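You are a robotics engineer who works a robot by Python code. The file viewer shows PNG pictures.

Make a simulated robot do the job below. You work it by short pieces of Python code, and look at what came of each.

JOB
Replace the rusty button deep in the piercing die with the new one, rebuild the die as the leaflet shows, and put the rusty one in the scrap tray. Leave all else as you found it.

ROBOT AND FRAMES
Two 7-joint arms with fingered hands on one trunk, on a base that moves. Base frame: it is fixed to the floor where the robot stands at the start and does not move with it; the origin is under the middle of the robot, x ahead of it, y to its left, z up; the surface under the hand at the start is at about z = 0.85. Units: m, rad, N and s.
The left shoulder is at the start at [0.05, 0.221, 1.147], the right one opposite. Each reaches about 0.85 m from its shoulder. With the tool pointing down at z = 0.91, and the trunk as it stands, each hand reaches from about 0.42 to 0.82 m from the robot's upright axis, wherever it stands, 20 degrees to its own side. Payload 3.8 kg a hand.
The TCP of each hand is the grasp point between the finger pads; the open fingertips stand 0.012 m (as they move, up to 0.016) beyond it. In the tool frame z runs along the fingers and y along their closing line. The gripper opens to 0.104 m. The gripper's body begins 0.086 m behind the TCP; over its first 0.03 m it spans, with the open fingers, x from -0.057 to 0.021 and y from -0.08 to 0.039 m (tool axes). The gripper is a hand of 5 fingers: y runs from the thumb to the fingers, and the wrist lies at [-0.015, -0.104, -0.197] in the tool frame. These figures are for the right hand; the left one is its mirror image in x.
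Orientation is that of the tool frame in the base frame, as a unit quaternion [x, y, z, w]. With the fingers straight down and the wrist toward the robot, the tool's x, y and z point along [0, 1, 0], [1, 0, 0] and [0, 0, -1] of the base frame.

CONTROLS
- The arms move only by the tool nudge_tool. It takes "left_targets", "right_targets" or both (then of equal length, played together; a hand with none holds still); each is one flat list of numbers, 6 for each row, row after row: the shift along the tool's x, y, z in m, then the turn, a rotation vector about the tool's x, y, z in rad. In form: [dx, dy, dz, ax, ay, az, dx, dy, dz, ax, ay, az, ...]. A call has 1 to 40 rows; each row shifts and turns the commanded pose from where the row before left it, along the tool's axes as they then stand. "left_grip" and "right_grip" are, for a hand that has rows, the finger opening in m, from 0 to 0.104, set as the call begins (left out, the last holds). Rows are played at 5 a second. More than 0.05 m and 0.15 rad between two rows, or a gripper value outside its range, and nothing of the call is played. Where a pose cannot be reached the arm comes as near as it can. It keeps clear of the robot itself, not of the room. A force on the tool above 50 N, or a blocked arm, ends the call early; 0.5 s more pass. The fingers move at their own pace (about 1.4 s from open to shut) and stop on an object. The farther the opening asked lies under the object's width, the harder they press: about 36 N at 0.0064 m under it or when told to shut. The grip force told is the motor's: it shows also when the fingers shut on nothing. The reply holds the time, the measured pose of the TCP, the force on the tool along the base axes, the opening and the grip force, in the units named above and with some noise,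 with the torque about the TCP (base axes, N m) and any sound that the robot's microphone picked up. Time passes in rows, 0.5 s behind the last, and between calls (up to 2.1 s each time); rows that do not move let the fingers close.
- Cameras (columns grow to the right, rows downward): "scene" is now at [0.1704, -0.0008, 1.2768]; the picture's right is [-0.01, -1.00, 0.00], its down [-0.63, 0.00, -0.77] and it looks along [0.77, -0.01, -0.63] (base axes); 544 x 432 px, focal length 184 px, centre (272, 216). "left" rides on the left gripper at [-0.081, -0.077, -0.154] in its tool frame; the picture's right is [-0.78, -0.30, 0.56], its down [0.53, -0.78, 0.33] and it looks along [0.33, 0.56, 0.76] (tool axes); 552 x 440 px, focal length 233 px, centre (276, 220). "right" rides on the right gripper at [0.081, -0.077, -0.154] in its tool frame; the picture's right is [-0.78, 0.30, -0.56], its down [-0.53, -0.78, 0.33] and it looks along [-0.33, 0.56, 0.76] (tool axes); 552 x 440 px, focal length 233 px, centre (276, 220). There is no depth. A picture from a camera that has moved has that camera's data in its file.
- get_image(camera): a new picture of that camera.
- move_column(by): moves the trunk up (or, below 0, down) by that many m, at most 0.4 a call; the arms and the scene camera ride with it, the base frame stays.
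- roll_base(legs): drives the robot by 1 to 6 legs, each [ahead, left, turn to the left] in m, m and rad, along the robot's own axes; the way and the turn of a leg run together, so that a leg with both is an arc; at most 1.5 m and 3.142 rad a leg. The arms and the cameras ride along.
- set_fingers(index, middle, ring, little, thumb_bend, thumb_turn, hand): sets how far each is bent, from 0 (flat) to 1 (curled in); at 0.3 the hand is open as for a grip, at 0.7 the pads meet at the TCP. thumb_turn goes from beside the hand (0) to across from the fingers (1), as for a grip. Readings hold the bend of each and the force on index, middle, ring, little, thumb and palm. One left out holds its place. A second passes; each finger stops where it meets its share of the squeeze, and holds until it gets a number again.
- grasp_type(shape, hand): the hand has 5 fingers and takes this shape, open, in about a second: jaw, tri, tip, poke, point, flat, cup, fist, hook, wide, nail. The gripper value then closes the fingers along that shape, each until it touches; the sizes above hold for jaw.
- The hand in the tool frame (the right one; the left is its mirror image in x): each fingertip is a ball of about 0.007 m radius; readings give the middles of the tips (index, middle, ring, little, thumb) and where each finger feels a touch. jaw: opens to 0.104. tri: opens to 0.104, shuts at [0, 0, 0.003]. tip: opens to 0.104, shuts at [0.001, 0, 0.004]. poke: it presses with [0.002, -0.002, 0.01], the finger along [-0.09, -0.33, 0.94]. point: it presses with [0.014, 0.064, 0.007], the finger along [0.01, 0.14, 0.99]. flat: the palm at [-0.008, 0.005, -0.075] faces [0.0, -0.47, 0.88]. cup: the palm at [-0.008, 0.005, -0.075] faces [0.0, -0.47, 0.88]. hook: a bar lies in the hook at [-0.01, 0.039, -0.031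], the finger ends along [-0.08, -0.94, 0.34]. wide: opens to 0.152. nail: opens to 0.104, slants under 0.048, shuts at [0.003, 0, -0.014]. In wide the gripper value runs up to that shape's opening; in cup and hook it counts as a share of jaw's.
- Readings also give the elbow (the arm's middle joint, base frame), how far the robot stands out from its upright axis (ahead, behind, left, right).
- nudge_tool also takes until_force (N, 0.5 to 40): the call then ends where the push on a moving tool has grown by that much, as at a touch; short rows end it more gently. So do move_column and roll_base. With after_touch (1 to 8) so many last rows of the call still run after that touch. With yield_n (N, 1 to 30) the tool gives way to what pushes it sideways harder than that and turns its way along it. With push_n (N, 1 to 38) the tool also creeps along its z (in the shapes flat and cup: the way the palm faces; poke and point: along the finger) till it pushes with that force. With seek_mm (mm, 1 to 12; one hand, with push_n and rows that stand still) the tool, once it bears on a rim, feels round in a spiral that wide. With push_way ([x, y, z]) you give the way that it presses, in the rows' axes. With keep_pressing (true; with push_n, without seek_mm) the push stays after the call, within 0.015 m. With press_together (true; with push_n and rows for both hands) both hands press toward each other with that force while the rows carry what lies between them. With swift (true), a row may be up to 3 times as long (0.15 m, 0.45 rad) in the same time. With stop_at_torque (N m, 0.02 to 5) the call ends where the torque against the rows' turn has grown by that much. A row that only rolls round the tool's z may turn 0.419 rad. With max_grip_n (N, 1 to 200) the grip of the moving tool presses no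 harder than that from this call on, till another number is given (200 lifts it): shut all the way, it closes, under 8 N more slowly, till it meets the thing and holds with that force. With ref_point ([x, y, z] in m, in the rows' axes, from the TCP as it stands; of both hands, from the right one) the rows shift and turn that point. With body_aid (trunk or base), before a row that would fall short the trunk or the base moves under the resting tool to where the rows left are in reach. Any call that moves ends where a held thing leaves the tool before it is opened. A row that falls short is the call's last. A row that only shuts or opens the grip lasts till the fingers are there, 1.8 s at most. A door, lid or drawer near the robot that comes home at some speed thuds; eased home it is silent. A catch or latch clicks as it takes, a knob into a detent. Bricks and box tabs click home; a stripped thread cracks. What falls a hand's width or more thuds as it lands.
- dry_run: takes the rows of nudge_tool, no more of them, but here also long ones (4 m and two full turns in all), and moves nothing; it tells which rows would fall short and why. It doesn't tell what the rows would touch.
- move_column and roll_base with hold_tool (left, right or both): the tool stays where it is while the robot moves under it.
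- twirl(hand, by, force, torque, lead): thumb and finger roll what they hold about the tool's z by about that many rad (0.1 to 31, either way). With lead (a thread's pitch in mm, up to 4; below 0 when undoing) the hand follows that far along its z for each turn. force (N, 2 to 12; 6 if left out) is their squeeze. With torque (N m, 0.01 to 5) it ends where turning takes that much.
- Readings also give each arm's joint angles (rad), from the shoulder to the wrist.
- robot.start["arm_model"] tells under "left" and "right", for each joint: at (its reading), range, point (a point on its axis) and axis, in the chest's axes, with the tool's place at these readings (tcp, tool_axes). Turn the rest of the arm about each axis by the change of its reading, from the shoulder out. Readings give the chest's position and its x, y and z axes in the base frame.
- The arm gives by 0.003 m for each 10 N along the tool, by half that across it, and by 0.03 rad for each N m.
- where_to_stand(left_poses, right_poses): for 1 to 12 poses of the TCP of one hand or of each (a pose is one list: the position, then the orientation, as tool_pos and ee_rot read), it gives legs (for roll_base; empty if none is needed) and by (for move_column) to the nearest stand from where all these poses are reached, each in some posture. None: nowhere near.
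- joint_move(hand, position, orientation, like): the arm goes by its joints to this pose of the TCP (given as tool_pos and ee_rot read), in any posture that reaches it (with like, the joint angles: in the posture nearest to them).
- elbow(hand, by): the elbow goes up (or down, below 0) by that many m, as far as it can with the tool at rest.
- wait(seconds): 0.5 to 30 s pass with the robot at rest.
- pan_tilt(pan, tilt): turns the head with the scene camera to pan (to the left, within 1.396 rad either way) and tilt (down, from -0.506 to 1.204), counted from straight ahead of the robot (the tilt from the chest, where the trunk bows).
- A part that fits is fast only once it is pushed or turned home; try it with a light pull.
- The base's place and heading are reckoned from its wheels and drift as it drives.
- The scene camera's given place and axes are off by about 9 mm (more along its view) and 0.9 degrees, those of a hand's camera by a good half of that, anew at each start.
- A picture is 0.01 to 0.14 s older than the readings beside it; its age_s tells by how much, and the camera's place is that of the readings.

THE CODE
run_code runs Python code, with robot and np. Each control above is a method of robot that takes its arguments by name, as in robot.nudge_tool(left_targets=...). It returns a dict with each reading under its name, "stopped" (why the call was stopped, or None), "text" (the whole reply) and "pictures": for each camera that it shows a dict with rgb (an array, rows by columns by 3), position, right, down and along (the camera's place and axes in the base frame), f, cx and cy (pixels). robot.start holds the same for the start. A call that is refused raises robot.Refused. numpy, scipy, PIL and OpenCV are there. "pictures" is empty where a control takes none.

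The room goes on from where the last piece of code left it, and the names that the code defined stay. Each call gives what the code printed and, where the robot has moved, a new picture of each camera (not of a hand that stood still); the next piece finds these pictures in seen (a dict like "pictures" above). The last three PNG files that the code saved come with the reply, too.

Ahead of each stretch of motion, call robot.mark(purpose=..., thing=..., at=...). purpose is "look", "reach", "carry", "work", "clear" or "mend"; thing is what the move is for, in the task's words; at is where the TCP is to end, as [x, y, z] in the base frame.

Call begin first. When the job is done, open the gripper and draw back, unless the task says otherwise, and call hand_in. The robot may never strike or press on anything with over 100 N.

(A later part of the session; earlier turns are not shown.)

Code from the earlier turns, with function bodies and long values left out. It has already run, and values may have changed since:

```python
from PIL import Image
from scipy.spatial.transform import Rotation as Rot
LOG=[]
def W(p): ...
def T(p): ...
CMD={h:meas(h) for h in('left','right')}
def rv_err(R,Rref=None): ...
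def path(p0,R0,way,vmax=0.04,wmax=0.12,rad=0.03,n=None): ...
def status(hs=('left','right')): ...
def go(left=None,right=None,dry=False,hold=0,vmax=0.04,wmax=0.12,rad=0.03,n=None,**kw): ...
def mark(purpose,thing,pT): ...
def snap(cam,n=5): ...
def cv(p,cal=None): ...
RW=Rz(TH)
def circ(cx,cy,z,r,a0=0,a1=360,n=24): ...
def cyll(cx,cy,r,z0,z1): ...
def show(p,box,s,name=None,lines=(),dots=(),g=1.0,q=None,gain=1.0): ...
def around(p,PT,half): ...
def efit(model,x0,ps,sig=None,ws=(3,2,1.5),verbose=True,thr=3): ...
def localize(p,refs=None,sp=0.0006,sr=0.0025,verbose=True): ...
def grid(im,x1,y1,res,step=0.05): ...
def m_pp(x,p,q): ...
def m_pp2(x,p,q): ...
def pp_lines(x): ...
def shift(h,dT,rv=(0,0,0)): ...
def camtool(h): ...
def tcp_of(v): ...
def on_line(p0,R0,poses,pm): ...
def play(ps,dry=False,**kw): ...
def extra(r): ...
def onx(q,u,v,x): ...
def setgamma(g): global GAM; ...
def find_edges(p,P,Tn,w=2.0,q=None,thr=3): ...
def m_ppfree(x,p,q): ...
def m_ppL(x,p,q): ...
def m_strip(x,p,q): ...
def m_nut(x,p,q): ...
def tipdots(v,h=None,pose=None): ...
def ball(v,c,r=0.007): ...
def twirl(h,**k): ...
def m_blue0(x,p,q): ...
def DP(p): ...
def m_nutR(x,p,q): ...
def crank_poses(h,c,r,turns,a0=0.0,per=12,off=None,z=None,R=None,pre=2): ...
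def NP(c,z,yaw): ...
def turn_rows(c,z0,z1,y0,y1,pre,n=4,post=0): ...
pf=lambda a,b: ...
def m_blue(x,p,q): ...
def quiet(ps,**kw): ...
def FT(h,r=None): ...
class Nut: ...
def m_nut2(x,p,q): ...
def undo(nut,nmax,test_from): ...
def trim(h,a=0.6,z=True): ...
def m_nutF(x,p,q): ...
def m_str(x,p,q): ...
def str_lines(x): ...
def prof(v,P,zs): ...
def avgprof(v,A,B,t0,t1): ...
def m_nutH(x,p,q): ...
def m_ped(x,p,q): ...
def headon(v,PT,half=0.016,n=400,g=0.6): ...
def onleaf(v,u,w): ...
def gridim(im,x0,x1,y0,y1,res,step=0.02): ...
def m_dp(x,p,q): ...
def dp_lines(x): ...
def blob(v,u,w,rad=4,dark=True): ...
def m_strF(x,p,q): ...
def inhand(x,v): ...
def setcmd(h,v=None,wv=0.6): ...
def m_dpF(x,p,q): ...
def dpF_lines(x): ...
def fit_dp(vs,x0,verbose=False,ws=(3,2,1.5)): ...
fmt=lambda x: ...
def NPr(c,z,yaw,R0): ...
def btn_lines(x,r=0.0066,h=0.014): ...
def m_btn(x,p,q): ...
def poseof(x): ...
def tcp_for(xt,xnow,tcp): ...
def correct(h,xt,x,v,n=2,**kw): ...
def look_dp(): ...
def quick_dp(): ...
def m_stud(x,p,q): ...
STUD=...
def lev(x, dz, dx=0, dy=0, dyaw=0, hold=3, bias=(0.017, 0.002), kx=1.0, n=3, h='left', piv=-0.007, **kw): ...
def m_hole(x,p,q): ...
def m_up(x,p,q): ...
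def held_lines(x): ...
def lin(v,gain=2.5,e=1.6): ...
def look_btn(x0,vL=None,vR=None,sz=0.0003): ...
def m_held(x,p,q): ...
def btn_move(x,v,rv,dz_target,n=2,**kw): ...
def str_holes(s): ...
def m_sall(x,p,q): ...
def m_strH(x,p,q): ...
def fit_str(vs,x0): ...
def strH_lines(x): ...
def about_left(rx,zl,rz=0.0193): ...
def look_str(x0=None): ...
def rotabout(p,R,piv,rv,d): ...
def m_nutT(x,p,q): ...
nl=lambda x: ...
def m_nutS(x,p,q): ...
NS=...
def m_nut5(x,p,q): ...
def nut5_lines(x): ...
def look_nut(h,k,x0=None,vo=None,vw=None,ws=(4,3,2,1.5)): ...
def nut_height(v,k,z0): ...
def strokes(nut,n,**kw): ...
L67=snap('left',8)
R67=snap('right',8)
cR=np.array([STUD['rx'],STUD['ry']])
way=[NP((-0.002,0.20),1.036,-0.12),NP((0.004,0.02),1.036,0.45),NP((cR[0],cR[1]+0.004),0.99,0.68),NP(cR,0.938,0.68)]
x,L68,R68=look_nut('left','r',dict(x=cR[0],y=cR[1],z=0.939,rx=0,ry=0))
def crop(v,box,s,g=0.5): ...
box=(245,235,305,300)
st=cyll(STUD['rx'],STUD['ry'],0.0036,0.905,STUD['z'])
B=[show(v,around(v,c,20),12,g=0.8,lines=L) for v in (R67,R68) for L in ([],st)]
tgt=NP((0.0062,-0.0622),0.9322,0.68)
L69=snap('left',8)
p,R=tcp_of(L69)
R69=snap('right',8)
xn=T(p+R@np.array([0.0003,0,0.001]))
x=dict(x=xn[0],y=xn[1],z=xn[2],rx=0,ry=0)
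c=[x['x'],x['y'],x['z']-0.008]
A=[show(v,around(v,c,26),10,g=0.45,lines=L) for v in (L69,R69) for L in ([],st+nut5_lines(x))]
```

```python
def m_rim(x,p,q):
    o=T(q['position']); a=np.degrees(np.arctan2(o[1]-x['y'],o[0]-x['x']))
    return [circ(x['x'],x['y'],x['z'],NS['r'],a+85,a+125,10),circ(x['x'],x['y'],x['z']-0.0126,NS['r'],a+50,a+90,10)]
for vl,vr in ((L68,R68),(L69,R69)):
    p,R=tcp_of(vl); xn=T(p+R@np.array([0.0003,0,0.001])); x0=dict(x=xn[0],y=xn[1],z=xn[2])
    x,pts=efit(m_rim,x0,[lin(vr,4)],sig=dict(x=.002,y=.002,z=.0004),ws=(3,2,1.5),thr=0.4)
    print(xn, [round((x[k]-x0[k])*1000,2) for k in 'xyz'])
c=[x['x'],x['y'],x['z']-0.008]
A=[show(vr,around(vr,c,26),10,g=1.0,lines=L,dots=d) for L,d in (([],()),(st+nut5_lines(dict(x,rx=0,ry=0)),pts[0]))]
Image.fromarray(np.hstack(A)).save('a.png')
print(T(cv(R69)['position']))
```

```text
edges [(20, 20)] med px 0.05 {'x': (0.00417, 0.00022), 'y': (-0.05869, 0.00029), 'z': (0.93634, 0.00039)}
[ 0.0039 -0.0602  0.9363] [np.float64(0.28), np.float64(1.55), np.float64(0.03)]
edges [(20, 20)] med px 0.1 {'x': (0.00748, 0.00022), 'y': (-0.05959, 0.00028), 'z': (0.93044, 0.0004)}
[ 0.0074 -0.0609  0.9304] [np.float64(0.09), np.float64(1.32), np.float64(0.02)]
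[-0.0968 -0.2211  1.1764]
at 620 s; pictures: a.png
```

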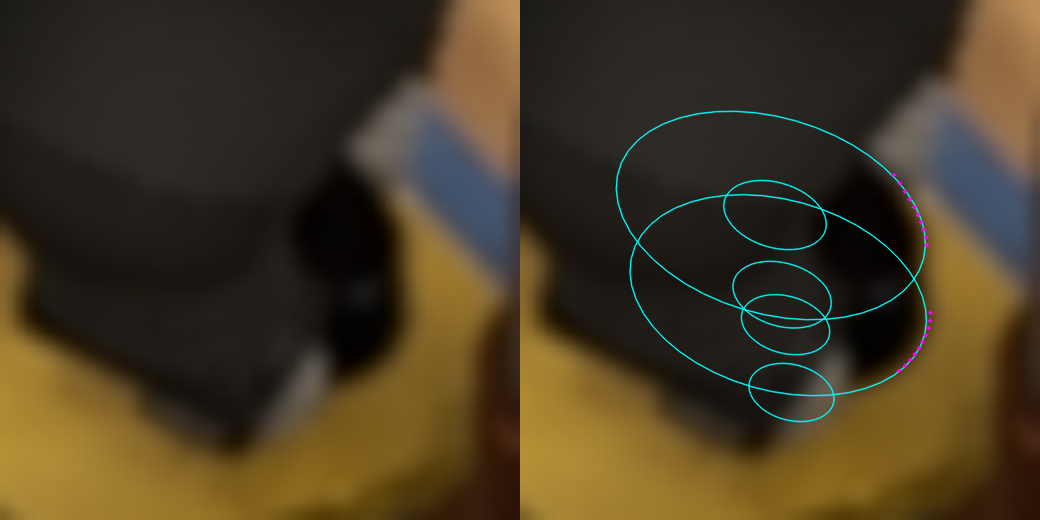

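```python
CMD['left']=tcp_of(L69)
p0=T(CMD['left'][0]); c1=p0[:2]+[-0.0015,-0.0018]
ps=[NP(c1,0.9314,0.68),NP(c1,0.9312,0.68)]+[NP(c1,z,0.68) for z in (0.9295,0.928,0.9265,0.925,0.9235,0.922,0.921)]
r=play({'left':ps},until_force=2.5)
L70=snap('left',8); localize(L70)
p,R=tcp_of(L70); print(T(p),rv_err(R))
R70=snap('right',8); localize(R70)
xn=T(p+R@np.array([0.0003,0.0004,0.001])); x0=dict(x=xn[0],y=xn[1],z=xn[2]); print(x0)
x,pts=efit(m_rim,x0,[lin(R70,4)],sig=dict(x=.002,y=.002,z=.0004),ws=(3,2,1.5),thr=0.4)
c=[x['x'],x['y'],x['z']-0.008]
A=[show(v,around(v,c,26),10,g=0.6,lines=L) for v in (L70,R70) for L in ([],st+nut5_lines(dict(x0,rx=0,ry=0)))]
Image.fromarray(np.vstack([np.hstack(A[:2]),np.hstack(A[2:])])).save('a.png')
print(r['left_touch'])
```

```text
t 622.2 stopped: stopped in row 9 (left hand): the force on the tool changed by as much as was asked; the commanded pose now lies on the row's line, as far along as the tool got {}
left T [ 0.006  -0.0634  0.9234] rot [-0.004   0.0096  0.6873] | meas-cmd [-0.0001 -0.0005  0.    ] [-0.0069  0.0076  0.0073]
   F [-0.3136  1.0962  0.8   ] M [ 0.039   0.0166 -0.01  ] w 0.018 gf 10.2 tip ff [10.0, 0.0, 0.1, 0.0, 10.0, 0.1] q [1.805, 0.037, -1.738, 1.477, 1.134, -1.754, 2.103] elb [-0.1597  0.199   1.1703]
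loc left 652 366 dpos [-0.0004 -0.0002  0.0002] drot [ 0.0007 -0.0005 -0.0011] rms 0.51
[ 0.006  -0.0638  0.9241] [-0.0015  0.0063  0.6868]
loc right 147 695 dpos [0.0009 0.0018 0.0011] drot [-0.0002  0.0018 -0.0016] rms 0.48
{'x': np.float64(0.006124815117482253), 'y': np.float64(-0.06333091242591919), 'z': np.float64(0.9230740034820407)}
edges [(20, 20)] med px 0.05 {'x': (0.00616, 0.00022), 'y': (-0.06164, 0.00027), 'z': (0.9231, 0.0004)}
[[0.0001, 0.0114, 0.0042], None, None, None, [-0.0001, -0.0103, 0.0033]]
at 622 s; pictures: scene, left, a.png
```

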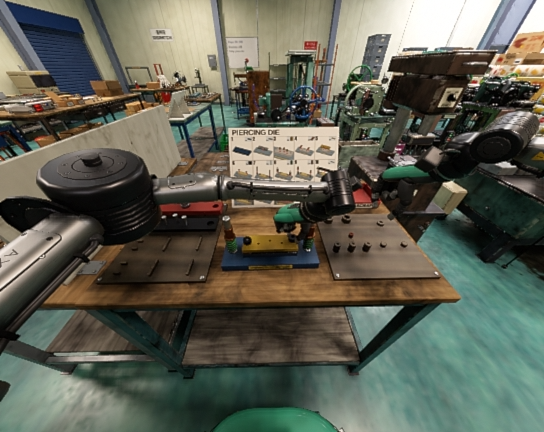

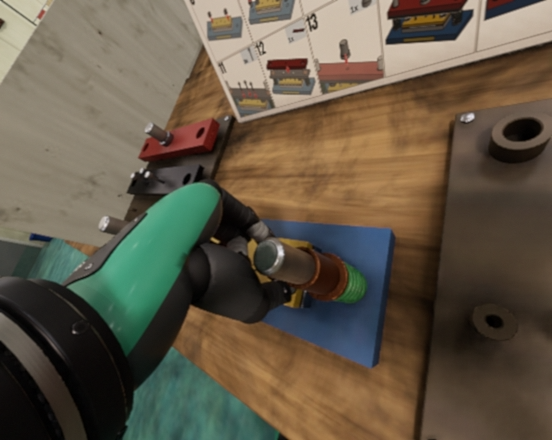

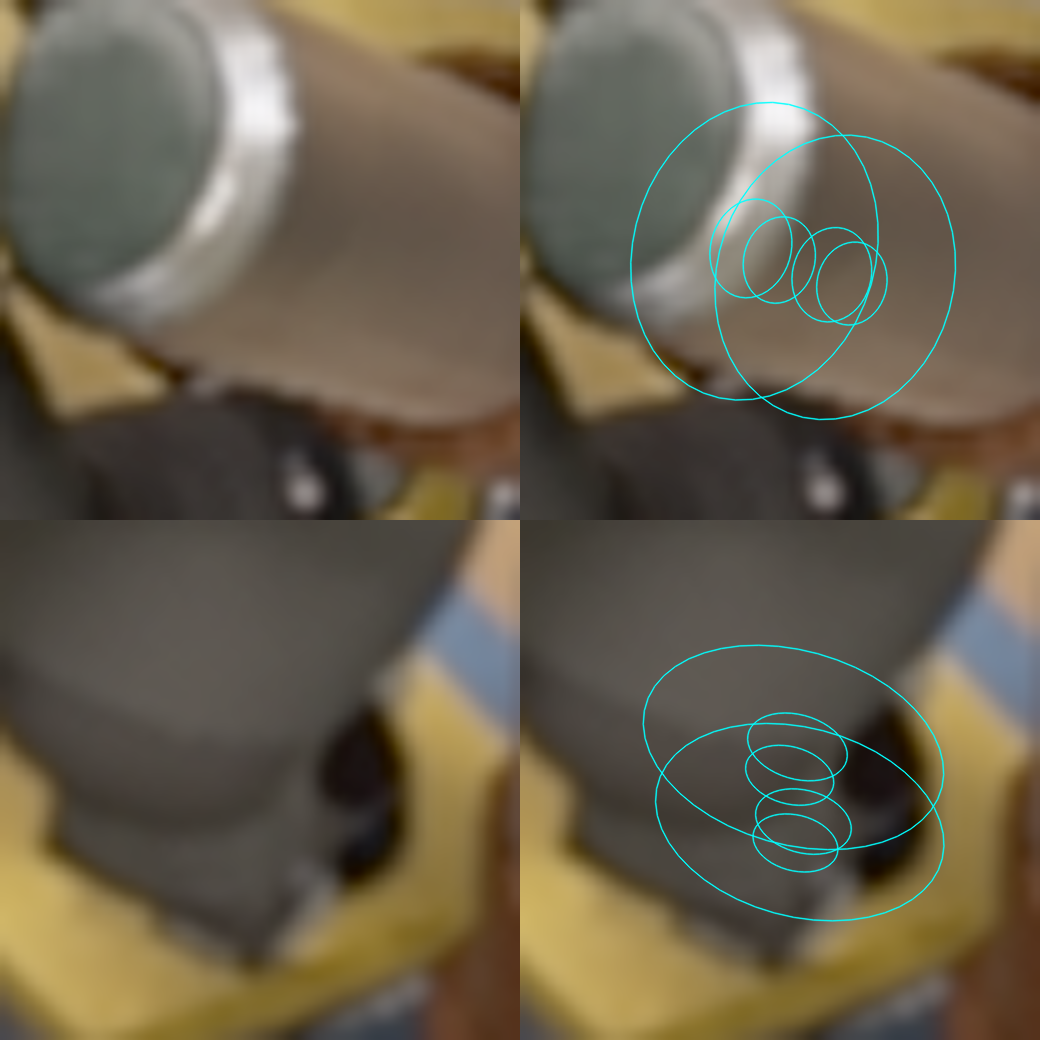

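```python
mark('work','right knurled nut',[cR[0],cR[1],0.921])
p,R=CMD['left']; piv=W([0.0063,-0.0622,0.92]); print(T(p),rv_err(R))
y0=rv_err(R)[2]; D=-0.68-y0
ps=[rotabout(p,R,piv,[0,0,D*t],[0,0,-0.0005*min(1,3*t)-0.00027*t]) for t in (0.15,0.4,0.65,0.88,1)]
r=play({'left':ps},stop_at_torque=0.2)
print(r['left_touch'])
L71=snap('left',8); localize(L71); p,R=tcp_of(L71); print(T(p),rv_err(R))
R71=snap('right',8); localize(R71)
print(nut_height(R71,'r',0.9228))
```

```text
[ 0.0061 -0.0629  0.9234] [0.   0.   0.68]
t 623.8 stopped: None {}
left T [ 0.0046 -0.0633  0.9252] rot [-0.0034  0.0051 -0.6834] | meas-cmd [-0.0009 -0.0012  0.0026] [-0.0015  0.0058 -0.0034]
   F [-2.5574  2.7531  0.9   ] M [ 0.0539 -0.0001  0.05  ] w 0.0178 gf 10.2 tip ff [7.4, 0.0, 0.0, 0.0, 10.3, 0.1] q [1.812, 0.452, -1.761, 1.775, 1.175, -0.918, 0.82] elb [-0.1796  0.3198  1.172 ]
[[-0.0008, 0.0109, 0.0044], None, None, None, [-0.0002, -0.0125, 0.0027]]
loc left 126 685 dpos [ 0.0005  0.0004 -0.0016] drot [-0.0004 -0.0034  0.002 ] rms 0.52
[ 0.0057 -0.0627  0.9241] [-0.0019  0.0016 -0.6791]
loc right 296 828 dpos [0.0008 0.0019 0.0011] drot [-0.0001  0.0017 -0.0017] rms 0.44
edges [(43, 46)] med px 0.25 {'dx': (2e-05, 8e-05), 'dy': (2e-05, 9e-05), 'z': (0.92275, 0.00018)}
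0.9227501448992199
at 624 s; pictures: scene, left, a.png
```

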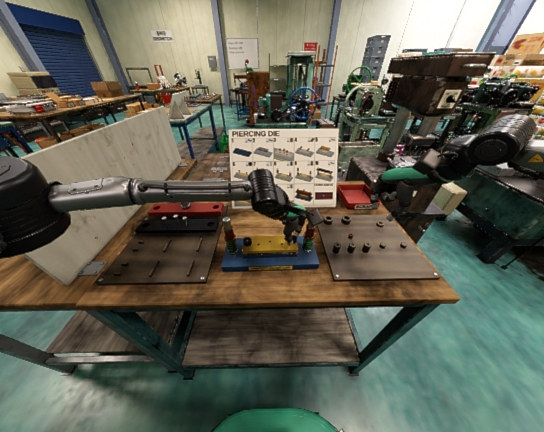

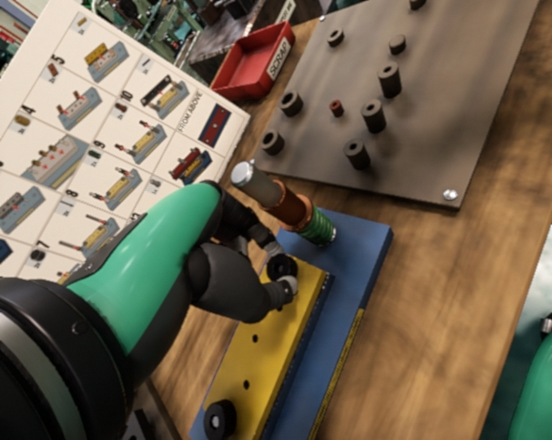

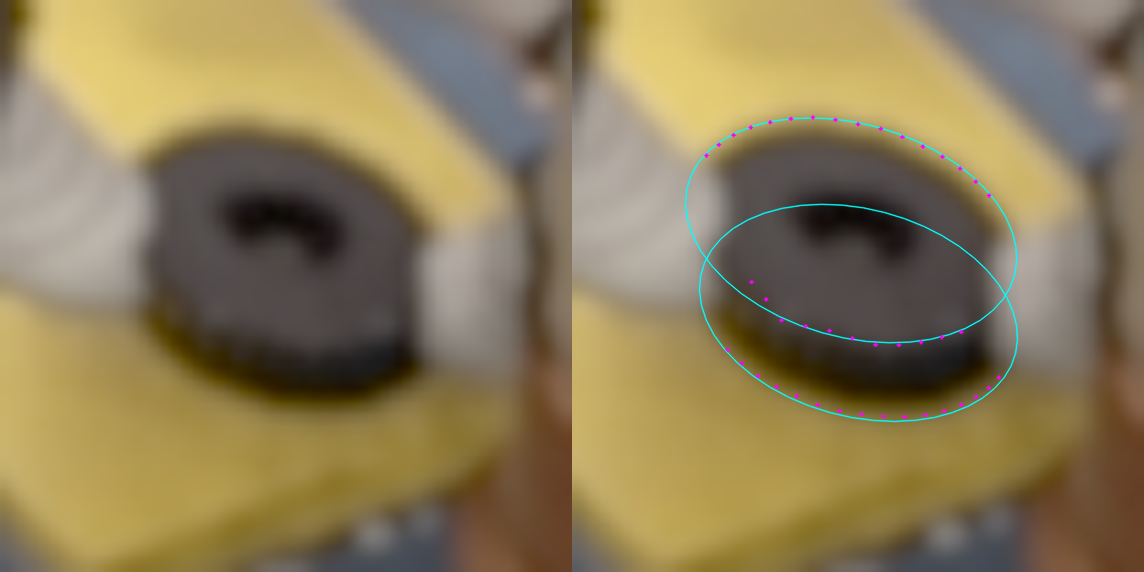

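```python
tR=Nut('left',(0.0058,-0.0618),0.92275,-1,zmin=0.9204,dz=-0.01,grip=10,gap=0.031)
print(strokes(tR,4,stop_at_torque=0.2))
R72=snap('right',8); localize(R72)
print(nut_height(R72,'r',0.9218))
L72=snap('left',8); localize(L72); p,R=tcp_of(L72); print(T(p),rv_err(R))
```

```text
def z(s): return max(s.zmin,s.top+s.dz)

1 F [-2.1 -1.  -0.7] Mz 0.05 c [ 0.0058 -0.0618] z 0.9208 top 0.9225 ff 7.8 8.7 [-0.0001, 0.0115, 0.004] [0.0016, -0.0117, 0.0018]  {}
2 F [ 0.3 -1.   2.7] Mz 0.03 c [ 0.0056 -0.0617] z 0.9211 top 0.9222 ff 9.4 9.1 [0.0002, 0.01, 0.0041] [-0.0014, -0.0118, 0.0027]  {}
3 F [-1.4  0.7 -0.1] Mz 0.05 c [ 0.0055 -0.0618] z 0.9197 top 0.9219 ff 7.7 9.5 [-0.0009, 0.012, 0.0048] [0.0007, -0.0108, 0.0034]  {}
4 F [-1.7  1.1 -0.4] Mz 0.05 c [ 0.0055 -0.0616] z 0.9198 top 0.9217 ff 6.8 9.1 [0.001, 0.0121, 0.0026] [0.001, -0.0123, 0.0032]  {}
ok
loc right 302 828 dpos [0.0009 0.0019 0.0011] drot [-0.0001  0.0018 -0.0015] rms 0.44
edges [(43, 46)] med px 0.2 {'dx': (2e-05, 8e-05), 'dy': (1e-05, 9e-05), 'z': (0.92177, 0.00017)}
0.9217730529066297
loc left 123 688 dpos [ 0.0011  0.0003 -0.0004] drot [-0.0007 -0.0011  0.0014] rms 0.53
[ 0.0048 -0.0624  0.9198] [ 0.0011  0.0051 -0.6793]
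at 643 s; pictures: scene, left, a.png
```

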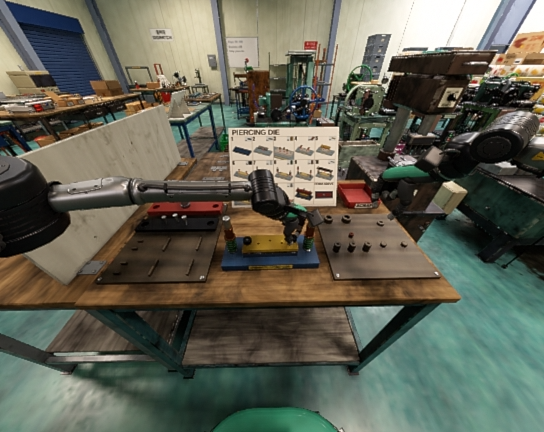

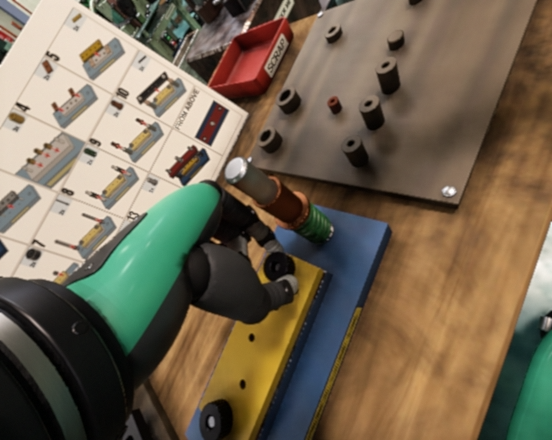

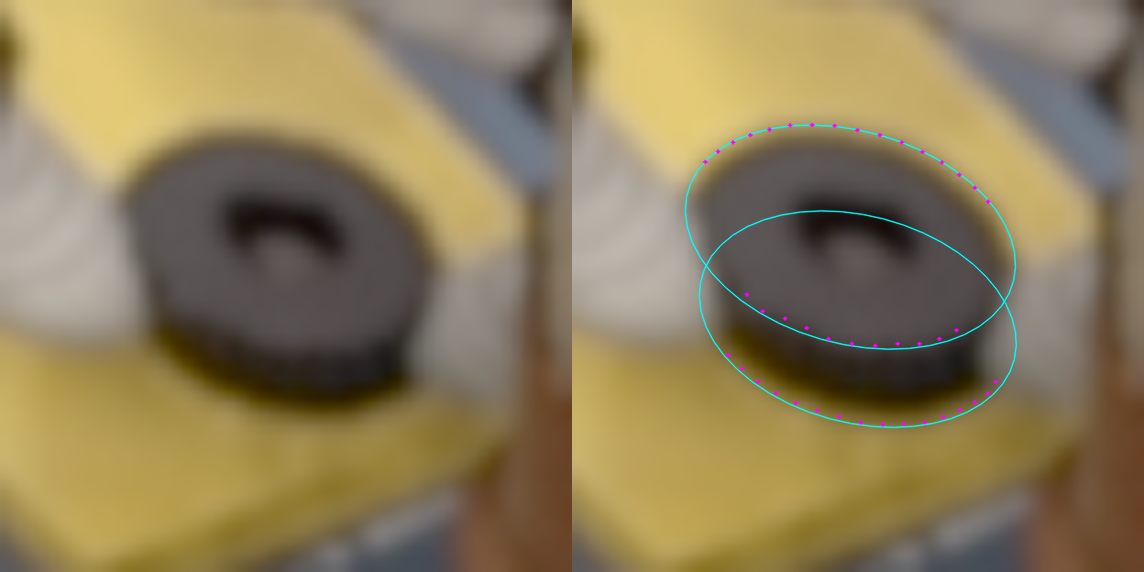

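```python
tR.zmin=0.9208
print(strokes(tR,12,stop_at_torque=0.15))
R73=snap('right',8); localize(R73)
print(nut_height(R73,'r',0.9187))
L73=snap('left',8); localize(L73); p,R=tcp_of(L73); print(T(p),rv_err(R))
```

```text
5 F [-0.1  0.9  0.1] Mz 0.03 c [ 0.0055 -0.0614] z 0.9206 top 0.9214 ff 9.5 10.0 [-0.0013, 0.0093, 0.0045] [-0.0016, -0.0129, 0.0035]  {}
6 F [-1.2  0.7  0.1] Mz 0.02 c [ 0.0055 -0.0613] z 0.9208 top 0.9211 ff 9.1 10.7 [-0.0014, 0.0104, 0.0037] [-0.0004, -0.0118, 0.0023]  {}
7 F [-3.  -0.7  0.5] Mz 0.03 c [ 0.0055 -0.0612] z 0.9204 top 0.9209 ff 7.6 9.0 [0.0015, 0.0124, 0.0045] [0.0009, -0.0117, 0.0028]  {}
8 F [-2.9  2.7  1. ] Mz 0.03 c [ 0.0052 -0.061 ] z 0.9214 top 0.9206 ff 7.6 11.4 [-0.0002, 0.0117, 0.0039] [-0.0011, -0.0107, 0.0025]  {}
9 F [-0.2  0.8  0.3] Mz 0.02 c [ 0.0053 -0.0606] z 0.921 top 0.9203 ff 9.0 9.9 [-0.0011, 0.0109, 0.0048] [0.0012, -0.0106, 0.0031]  {}
10 F [-0.7  0.3  0.1] Mz -0.01 c [ 0.0053 -0.0605] z 0.9195 top 0.92 ff 9.2 9.5 [-0.0016, 0.0123, 0.0044] [0.0002, -0.0127, 0.0025]  {}
11 F [2.  0.1 0.9] Mz 0.03 c [ 0.0053 -0.0604] z 0.9206 top 0.9198 ff 9.3 8.0 [0.0003, 0.011, 0.0038] [-0.0009, -0.0122, 0.0014]  {}
12 F [ 0.2 -0.1  0.7] Mz 0.03 c [ 0.0054 -0.0606] z 0.9204 top 0.9195 ff 9.0 9.2 [-0.001, 0.0119, 0.0043] [-0.0005, -0.0118, 0.0022]  {}
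13 F [-0.9 -0.1 -0.4] Mz 0.04 c [ 0.0054 -0.0606] z 0.9204 top 0.9192 ff 8.9 9.5 [-0.0014, 0.0119, 0.0036] [0.0015, -0.0123, 0.0027]  {}
14 F [1.6 0.7 2.3] Mz 0.05 c [ 0.0054 -0.0605] z 0.9215 top 0.919 ff 8.2 7.0 [0.0005, 0.0122, 0.0042] [-0.0022, -0.0107, 0.0024]  {}
15 F [-2.2  0.4  0.7] Mz 0.03 c [ 0.0055 -0.0606] z 0.9204 top 0.9187 ff 8.4 10.0 [-0.0007, 0.0099, 0.0039] [-0.001, -0.0115, 0.0032]  {}
16 F [ 0.8  2.2 -0.5] Mz 0.02 c [ 0.0054 -0.0604] z 0.9204 top 0.9184 ff 9.0 8.7 [-0.0016, 0.0121, 0.0034] [0.0028, -0.0111, 0.0033]  {}
ok
loc right 302 828 dpos [0.0009 0.0018 0.0011] drot [-0.0001  0.0017 -0.0015] rms 0.44
edges [(45, 46)] med px 0.28 {'dx': (1e-05, 8e-05), 'dy': (2e-05, 9e-05), 'z': (0.91856, 0.00018)}
0.9185586225286437
loc left 119 702 dpos [ 0.0017  0.0006 -0.0004] drot [-0.0013  0.0002  0.0013] rms 0.52
[ 0.0054 -0.0614  0.9206] [-0.0021  0.0024 -0.6724]
at 701 s; pictures: scene, left, a.png
```

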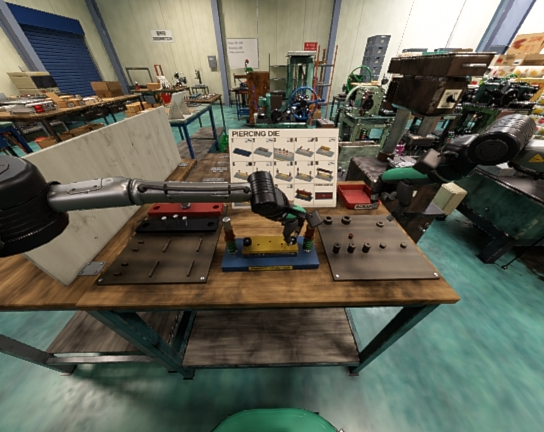

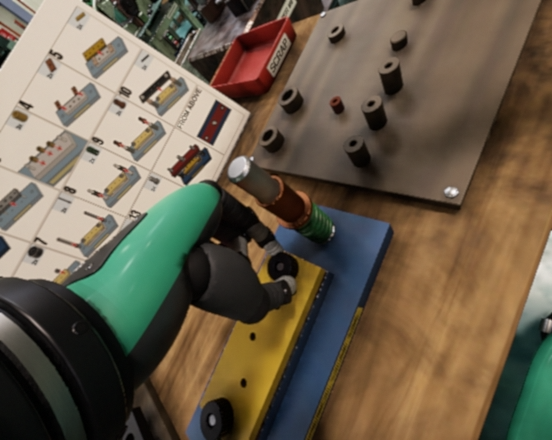

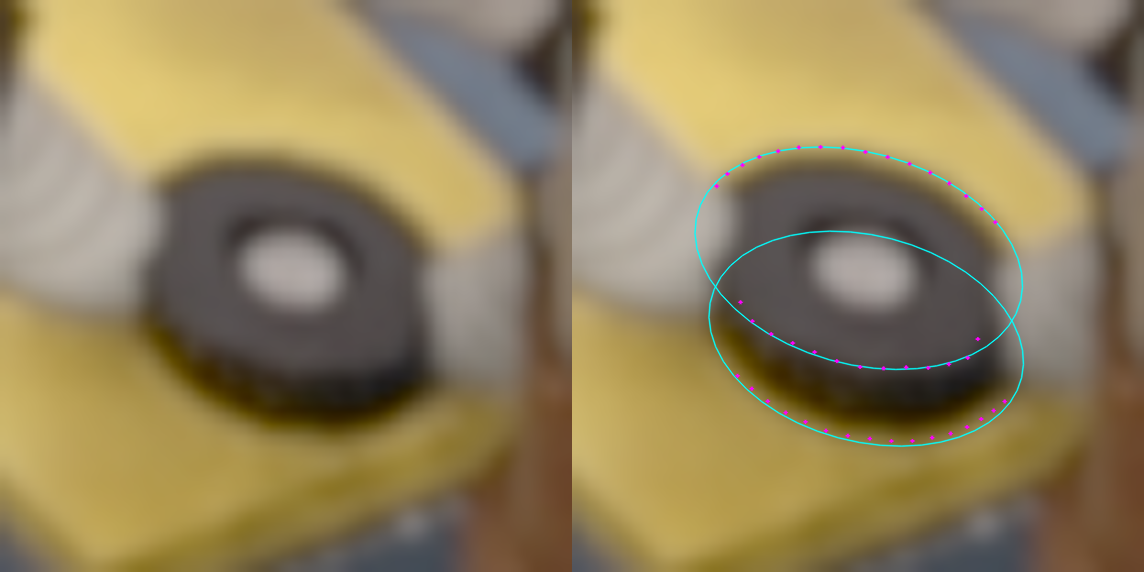

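```python
tR.grip=18; tR.c=np.array([0.0055,-0.0608])
for i in range(4):
    r=tR.back()
    if r['stopped']: print('back',r['stopped']); break
    r,Fv=tR.drive(stop_at_torque=0.22)
    Mz=(RW.T@np.array(r['left_wrist_torque']))[2]
    if r['stopped'] or np.linalg.norm(Fv)>12 or abs(Mz)>0.14: break
status(['left'])
R74=snap('right',8); localize(R74)
print(nut_height(R74,'r',0.9182))
L74=snap('left',8); localize(L74); p,R=tcp_of(L74); print(T(p),rv_err(R))
```

```text
17 F [-7.6 -9.1  0.8] Mz 0.05 c [ 0.0055 -0.0608] z 0.9208 top 0.9182 ff 19.8 15.9 [0.0006, 0.0083, 0.0026] [0.0083, -0.012, 0.0017]  {}
18 F [ 2.5  5.1 -0.2] Mz 0.13 c [ 0.0042 -0.0608] z 0.9221 top 0.9179 ff 17.3 16.3 [-0.0017, 0.0127, 0.0038] [-0.0004, -0.0111, 0.0029]  {}
19 F [-1.2 -2.2  0.3] Mz 0.13 c [ 0.0048 -0.0606] z 0.9209 top 0.9176 ff 13.1 16.3 [0.0006, 0.0098, 0.0037] [-0.0016, -0.01, 0.0022]  {}
20 F [ 1.6 -6.4  1. ] Mz 0.05 c [ 0.0046 -0.0607] z 0.9209 top 0.9173 ff 16.9 17.8 [-0.0007, 0.01, 0.0038] [-0.0014, -0.0099, 0.0027] stopped in row 6 (left hand): the torque grew by the amount asked; the commanded pose is now the measured one {}
left T [ 0.0044 -0.0655  0.9209] rot [ 0.0111  0.0051 -0.0198] | meas-cmd [0. 0. 0.] [0.0123 0.0011 0.6602]
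   F [ 1.6406 -6.3725  1.    ] M [ 0.0017 -0.0761  0.05  ] w 0.015 gf 18.1 tip ff [16.9, 0.0, 0.0, 0.0, 17.8, 0.0] q [1.812, 0.281, -1.763, 1.752, 0.986, -1.354, 1.569] elb [-0.1644  0.2746  1.1724]
loc right 333 810 dpos [0.001  0.0005 0.    ] drot [ 0.001   0.0006 -0.    ] rms 0.44
edges [(42, 46)] med px 0.16 {'dx': (-5e-05, 8e-05), 'dy': (5e-05, 9e-05), 'z': (0.91805, 0.00018)}
0.9180498907526805
loc left 165 871 dpos [0.0006 0.0008 0.0004] drot [ 0.0006 -0.0008 -0.0011] rms 0.52
[ 0.0051 -0.0651  0.9203] [ 0.011   0.0041 -0.0197]
at 723 s; pictures: scene, right, left, a.png
```

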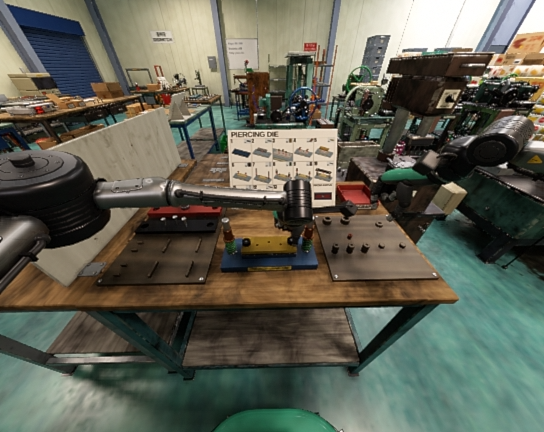

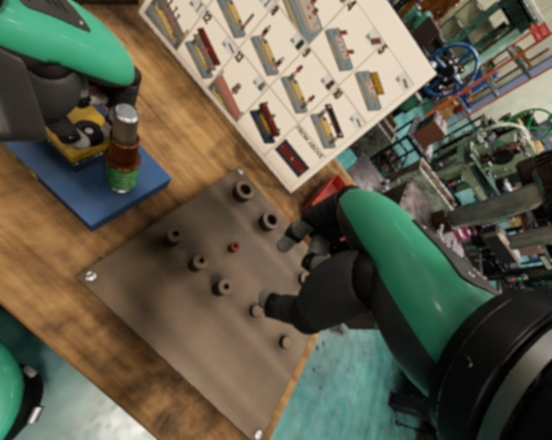

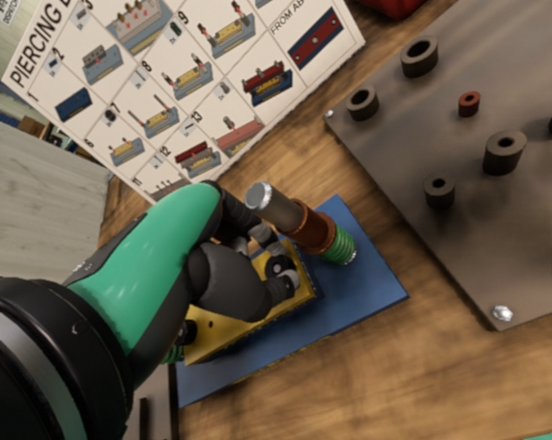

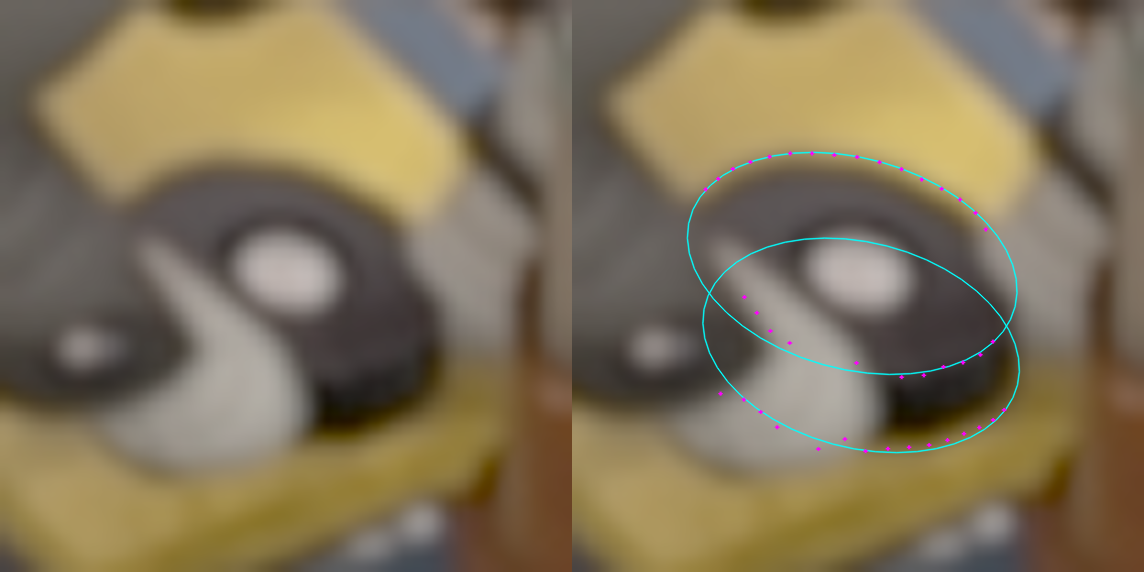

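```python
import re
rows=[]
for i,r_ in enumerate(LOG):
    t=r_.get('time_s')
    if t is None: continue
    for h in ('right','left'):
        if (h=='right' and 575<t<617) or (h=='left' and t>700):
            if h+'_wrist_torque' in r_:
                Rm=Rot.from_quat(r_[h+'_ee_rot']).as_matrix() if h+'_ee_rot' in r_ else None
                print(i,t,h,'p',T(np.array(r_[h+'_tool_pos'])).round(4) if h+'_tool_pos' in r_ else None,'yaw',None if Rm is None else rv_err(Rm)[2].round(2),'F',(RW.T@np.array(r_[h+'_force'])).round(1),'Mz',r_[h+'_wrist_torque'][2],'w',r_[h+'_width'],'gf',r_[h+'_gripper_force'],(r_['stopped'] or '')[:60])
print(LOG[-1]['text'])
```

```text
223 576.9 right p [0.0022 0.0651 0.9213] yaw -0.68 F [-2.7 -2.7 -0.1] Mz 0.02 w 0.0184 gf 10.3 
224 579.3 right p [0.0019 0.0655 0.9215] yaw 0.68 F [0.8 0.2 0. ] Mz -0.03 w 0.0326 gf 0.1 
225 581.7 right p [0.003  0.0663 0.9223] yaw -0.68 F [ 3.  -0.3  1. ] Mz 0.03 w 0.0167 gf 9.9 
226 584.2 right p [0.0028 0.0661 0.9224] yaw 0.68 F [ 1.2 -0.2 -0.9] Mz -0.04 w 0.0329 gf 0.1 
227 586.9 right p [0.0028 0.0651 0.9221] yaw -0.67 F [-3.  -2.  -0.2] Mz -0.01 w 0.0213 gf 10.0 
228 589.9 right p [0.0022 0.0645 0.9211] yaw 0.68 F [0.  0.9 0.1] Mz 0.01 w 0.0329 gf 0.1 
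229 592.1 right p [0.0028 0.0651 0.9205] yaw -0.68 F [-2.4 -0.8 -0.9] Mz 0.04 w 0.0194 gf 10.8 
230 594.4 right p [0.0038 0.0655 0.921 ] yaw 0.69 F [-0.7 -0.5  0. ] Mz 0.0 w 0.0319 gf 0.2 
231 596.9 right p [0.003  0.065  0.9214] yaw -0.68 F [-1.9 -1.9  0.4] Mz 0.03 w 0.0169 gf 16.0 
232 599.2 right p [0.0037 0.0634 0.9216] yaw 0.68 F [0.1 0.4 0.5] Mz 0.02 w 0.0294 gf 0.0 
233 601.5 right p [0.0017 0.0644 0.9205] yaw -0.68 F [-2.2 -1.2  0. ] Mz 0.07 w 0.0157 gf 16.1 
234 603.8 right p [0.001  0.0649 0.923 ] yaw 0.69 F [-0.1 -0.2  0.3] Mz 0.02 w 0.0321 gf 0.0 
235 606.3 right p [0.0034 0.0652 0.9201] yaw -0.68 F [1.8 1.  0.1] Mz 0.13 w 0.0192 gf 15.8 
236 608.5 right p [0.0034 0.0658 0.9202] yaw 0.68 F [ 0.1  0.6 -0.5] Mz 0.02 w 0.0343 gf 0.1 
237 611.3 right p [0.0039 0.0659 0.92  ] yaw -0.65 F [-1.5  0.4  1.2] Mz 0.23 w 0.0193 gf 18.1 stopped in row 6 (right hand): the torque grew by the amount
238 615.7 right p [ 0.0029 -0.2811  1.0205] yaw 0.32 F [-0.9 -0.4 -0.1] Mz -0.02 w 0.0332 gf 0.1 
274 701.0 left p [ 0.0042 -0.0627  0.9204] yaw -0.67 F [ 0.8  2.2 -0.5] Mz 0.02 w 0.0182 gf 10.0 
275 703.2 left p [ 0.0071 -0.0635  0.9213] yaw 0.68 F [-0.1  0.4  0. ] Mz -0.01 w 0.0307 gf 0.1 
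276 705.6 left p [ 0.0011 -0.0683  0.9208] yaw -0.68 F [-7.6 -9.1  0.8] Mz 0.05 w 0.0155 gf 18.1 
277 709.7 left p [ 0.0035 -0.0624  0.9222] yaw 0.68 F [ 0.7 -0.1  0.5] Mz 0.04 w 0.0332 gf 0.1 
278 712.2 left p [ 0.0053 -0.0614  0.9221] yaw -0.68 F [ 2.5  5.1 -0.2] Mz 0.13 w 0.0184 gf 18.1 
279 715.1 left p [ 0.0045 -0.0613  0.922 ] yaw 0.68 F [0.3 0.6 0.2] Mz -0.02 w 0.0309 gf 0.1 
280 717.6 left p [ 0.0033 -0.0659  0.9209] yaw -0.69 F [-1.2 -2.2  0.3] Mz 0.13 w 0.0156 gf 17.8 
281 720.3 left p [ 0.0047 -0.0629  0.9213] yaw 0.68 F [-0.5 -0.4  1.1] Mz -0.01 w 0.0319 gf 0.1 
282 722.7 left p [ 0.0044 -0.0655  0.9209] yaw -0.02 F [ 1.6 -6.4  1. ] Mz 0.05 w 0.015 gf 18.1 stopped in row 6 (left hand): the torque grew by the amount 
time_s: 722.7
left_tool_pos: [0.6039, -0.0177, 0.9209]
left_ee_rot: [0.568, 0.823, 0.001, -0.006]
left_force: [3.9, -5.3, 1.0]
left_wrist_torque: [0.03, -0.07, 0.05]
left_width: 0.015
left_gripper_force: 18.1
left_shape: tip
left_bend: [0.63, 1.0, 1.0, 1.0, 0.64, 1.0]
left_finger forces: [16.9, 0.0, 0.0, 0.0, 17.8, 0.0]
left_fingertips: [[-0.0015, 0.0153, 0.004], [0.0074, -0.0032, -0.0573], [0.0253, -0.0052, -0.0651], [0.037, -0.0057, -0.0708], [-0.005, -0.014, 0.0019]]
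left_touch: [[-0.0007, 0.01, 0.0038], -, -, -, [-0.0014, -0.0099, 0.0027]]
left_joint angles: [1.812, 0.281, -1.763, 1.752, 0.986, -1.354, 1.569]
left_elbow: [0.3204, 0.2348, 1.1724]
right_tool_pos: [0.6835, -0.2216, 1.0174]
right_ee_rot: [0.419, 0.908, 0.004, -0.004]
right_force: [-0.4, 0.0, 0.9]
right_wrist_torque: [0.04, 0.03, 0.01]
right_width: 0.0332
right_gripper_force: 0.0
right_shape: tip
right_bend: [0.56, 0.93, 0.95, 0.96, 0.57, 1.0]
right_finger forces: [0.0, 0.1, 0.0, 0.0, 0.0, 0.0]
right_fingertips: [[-0.0001, 0.0245, 0.0044], [-0.0088, -0.004, -0.0477], [-0.025, -0.0067, -0.0561], [-0.0366, -0.0079, -0.0621], [-0.0005, -0.0254, 0.0032]]
right_joint angles: [1.759, 1.363, -1.433, 2.016, -1.695, 1.124, -2.772]
right_elbow: [0.4226, -0.5638, 1.1611]
left joints allow a turn about the tool's z of: [2.793, -1.745]
trunk travel left (down, up): [-0.228, 0.228]
robot x, y, heading: [0.111, -0.1499, 0.385]
stands out: [0.553, 0.361, 0.333, 0.572]
chest position: [0.1221, -0.1493, 1.1559]
chest axes: [[0.9197, 0.3678, -0.1371], [-0.371, 0.9286, 0.0029], [0.1284, 0.0482, 0.9906]]
head pan, tilt: [-0.007, 0.543]
stopped in row 6 (left hand): the torque grew by the amount asked; the commanded pose is now the measured one
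at 723 s; pictures: none, as the robot has not moved
```

```python
setcmd('left',L74); print(T(CMD['left'][0]),rv_err(CMD['left'][1]))
c=np.array([0.0058,-0.0618]); pT=T(CMD['left'][0]); y0=rv_err(CMD['left'][1])[2]
ps=[CMD['left']]+[NP(pT[:2]+(c-pT[:2])*t,pT[2]+(0.9197-pT[2])*t,y0+(0.40-y0)*t) for t in (0.2,0.5,0.8,1)]
r=play({'left':ps},left_grip=0.031)
L75=snap('left',8); localize(L75); p,R=tcp_of(L75); print(T(p),rv_err(R))
R75=snap('right',8); localize(R75)
print(nut_height(R75,'r',0.9182)); print(r['left_fingertips'],r['left_touch'])
```

```text
[ 0.0048 -0.0653  0.9205] [ 0.011   0.0045 -0.0197]
t 725.4 stopped: None {}
left T [ 0.0067 -0.0559  0.9188] rot [-0.0028  0.0005  0.4114] | meas-cmd [ 0.0009  0.0059 -0.0009] [-0.0028 -0.      0.0114]
   F [-0.5375  0.5395  0.6   ] M [ 0.024  -0.0743 -0.03  ] w 0.0327 gf 0.0 tip ff [1.1, 0.1, 0.0, 0.1, 0.0, 0.1] q [1.778, 0.162, -1.744, 1.63, 1.023, -1.611, 1.911] elb [-0.1598  0.2348  1.1714]
loc left 499 531 dpos [-0.0006 -0.0002 -0.0005] drot [ 0.0012 -0.001   0.0003] rms 0.52
[ 0.0066 -0.0552  0.9191] [-0.0038  0.0009  0.4116]
loc right 134 824 dpos [0.001  0.0006 0.0003] drot [ 0.0013  0.0017 -0.0001] rms 0.46
edges [(40, 46)] med px 0.18 {'dx': (-3e-05, 9e-05), 'dy': (4e-05, 9e-05), 'z': (0.91807, 0.00018)}
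0.9180666506689137
[[-0.0001, 0.0227, 0.0052], [0.0094, -0.0035, -0.0462], [0.0246, -0.0068, -0.0552], [0.0361, -0.0079, -0.0621], [-0.0008, -0.0239, 0.0024]] [[-0.003, 0.0249, 0.0118], None, None, None, None]
at 725 s; pictures: scene, left, a.png
```

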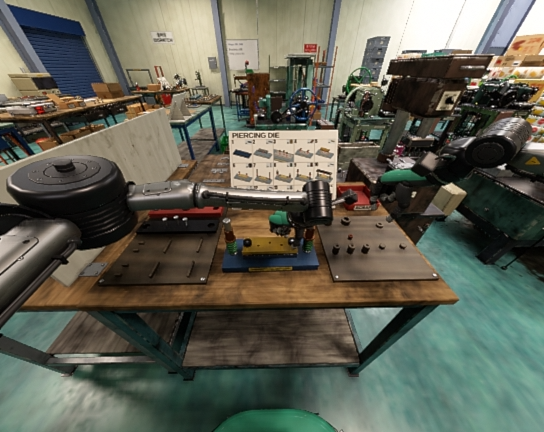

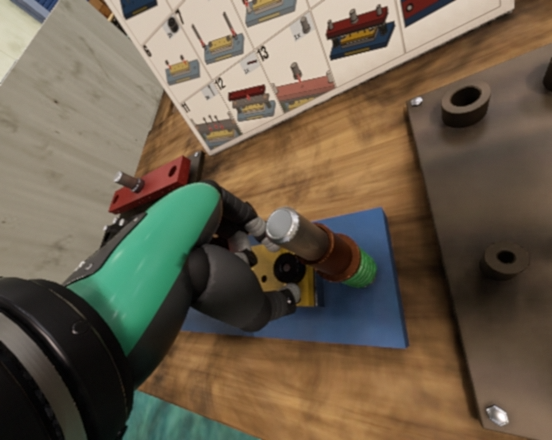

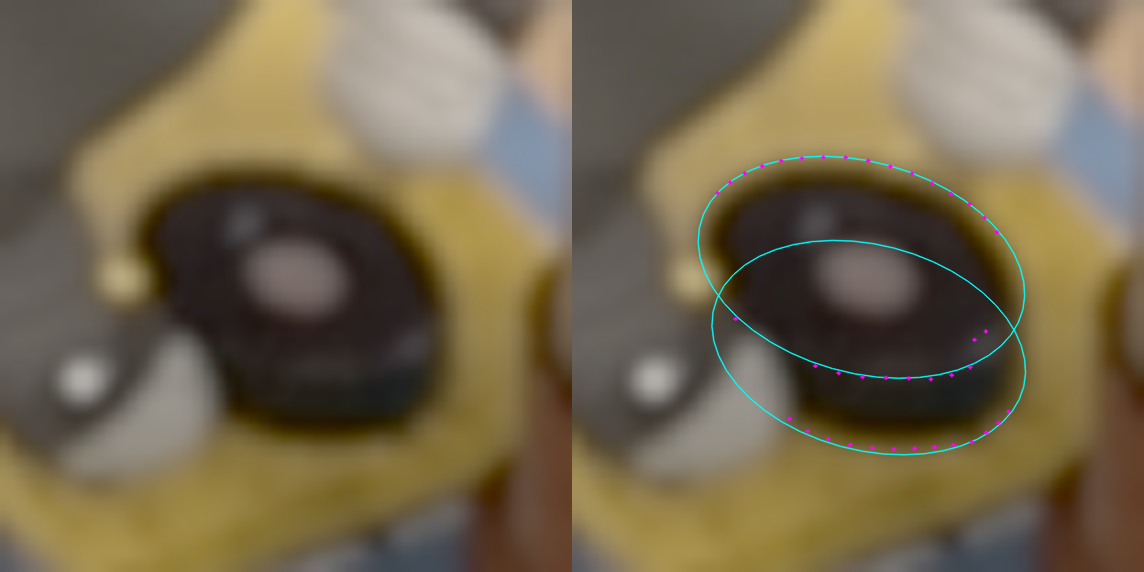

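```python
CMD['left']=tcp_of(L75)
c=np.array([0.0059,-0.0620])
r=play({'left':path(*CMD['left'],[NP(c,0.9199,0.42)],n=2)})
L76=snap('left',8); localize(L76); p,R=tcp_of(L76); print(T(p),rv_err(R))
e=np.r_[c,0.9199]-T(p); print('err',e)
if np.linalg.norm(e[:2])<0.0025:
    CMD['left']=tcp_of(L76)
    ps=[NP(c,0.9199,0.42)]*4+[NP(c,0.9199,0.42-0.09*i) for i in range(1,12)]
    r=play({'left':ps},left_grip=0.0,max_grip_n=18,stop_at_torque=0.22)
    print(r['left_fingertips'],r['left_touch'])
    L77=snap('left',8); localize(L77); p,R=tcp_of(L77); print(T(p),rv_err(R))
    R77=snap('right',8); localize(R77)
    print(nut_height(R77,'r',0.9182))
```

```text
t 726.6 stopped: None {}
left T [ 0.0059 -0.0614  0.9199] rot [0.0073 0.     0.4196] | meas-cmd [0.     0.0006 0.    ] [ 0.007   0.0015 -0.0004]
   F [ 0.2965 -0.3348 -0.2   ] M [-0.0111  0.026   0.02  ] w 0.0327 gf 0.0 tip ff [0.0, 0.0, 0.0, 0.0, 0.1, 0.0] q [1.778, 0.133, -1.74, 1.604, 1.028, -1.627, 1.913] elb [-0.1589  0.2255  1.17  ]
loc left 487 545 dpos [-0.0003  0.0004 -0.0002] drot [ 0.0006 -0.0011  0.0009] rms 0.52
[ 0.006  -0.0618  0.92  ] [0.0053 0.     0.4189]
err [-0.0001 -0.0002 -0.0001]
t 730.1 stopped: None {}
left T [ 0.0014 -0.0689  0.9198] rot [-0.0118 -0.0006 -0.575 ] | meas-cmd [-0.0045 -0.0069 -0.0001] [-0.0113  0.0027 -0.005 ]
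   F [ -6.2587 -10.2014   0.7   ] M [-0.0223 -0.0018  0.17  ] w 0.0132 gf 18.1 tip ff [12.9, 0.0, 0.0, 0.1, 18.5, 0.0] q [1.794, 0.435, -1.754, 1.796, 1.087, -0.977, 0.984] elb [-0.1766  0.3105  1.1688]
[[-0.003, 0.0109, 0.0042], [0.0089, -0.0017, -0.0597], [0.0246, -0.0041, -0.0658], [0.0373, -0.0065, -0.0711], [-0.0036, -0.0128, 0.002]] [[-0.0018, 0.0073, 0.0033], None, None, None, [-0.0007, -0.0096, 0.0013]]
loc left 72 766 dpos [ 0.0003  0.0013 -0.0001] drot [ 0.     -0.0005 -0.0002] rms 0.51
[ 0.0023 -0.0682  0.9207] [-0.0111 -0.0016 -0.5765]
loc right 301 824 dpos [-0.0005  0.0006  0.0005] drot [ 0.0026  0.0002 -0.001 ] rms 0.43
edges [(34, 46)] med px 0.14 {'dx': (0.0, 9e-05), 'dy': (0.0, 9e-05), 'z': (0.91803, 0.00018)}
0.9180311201033541
at 730 s; pictures: scene, left, a.png
```

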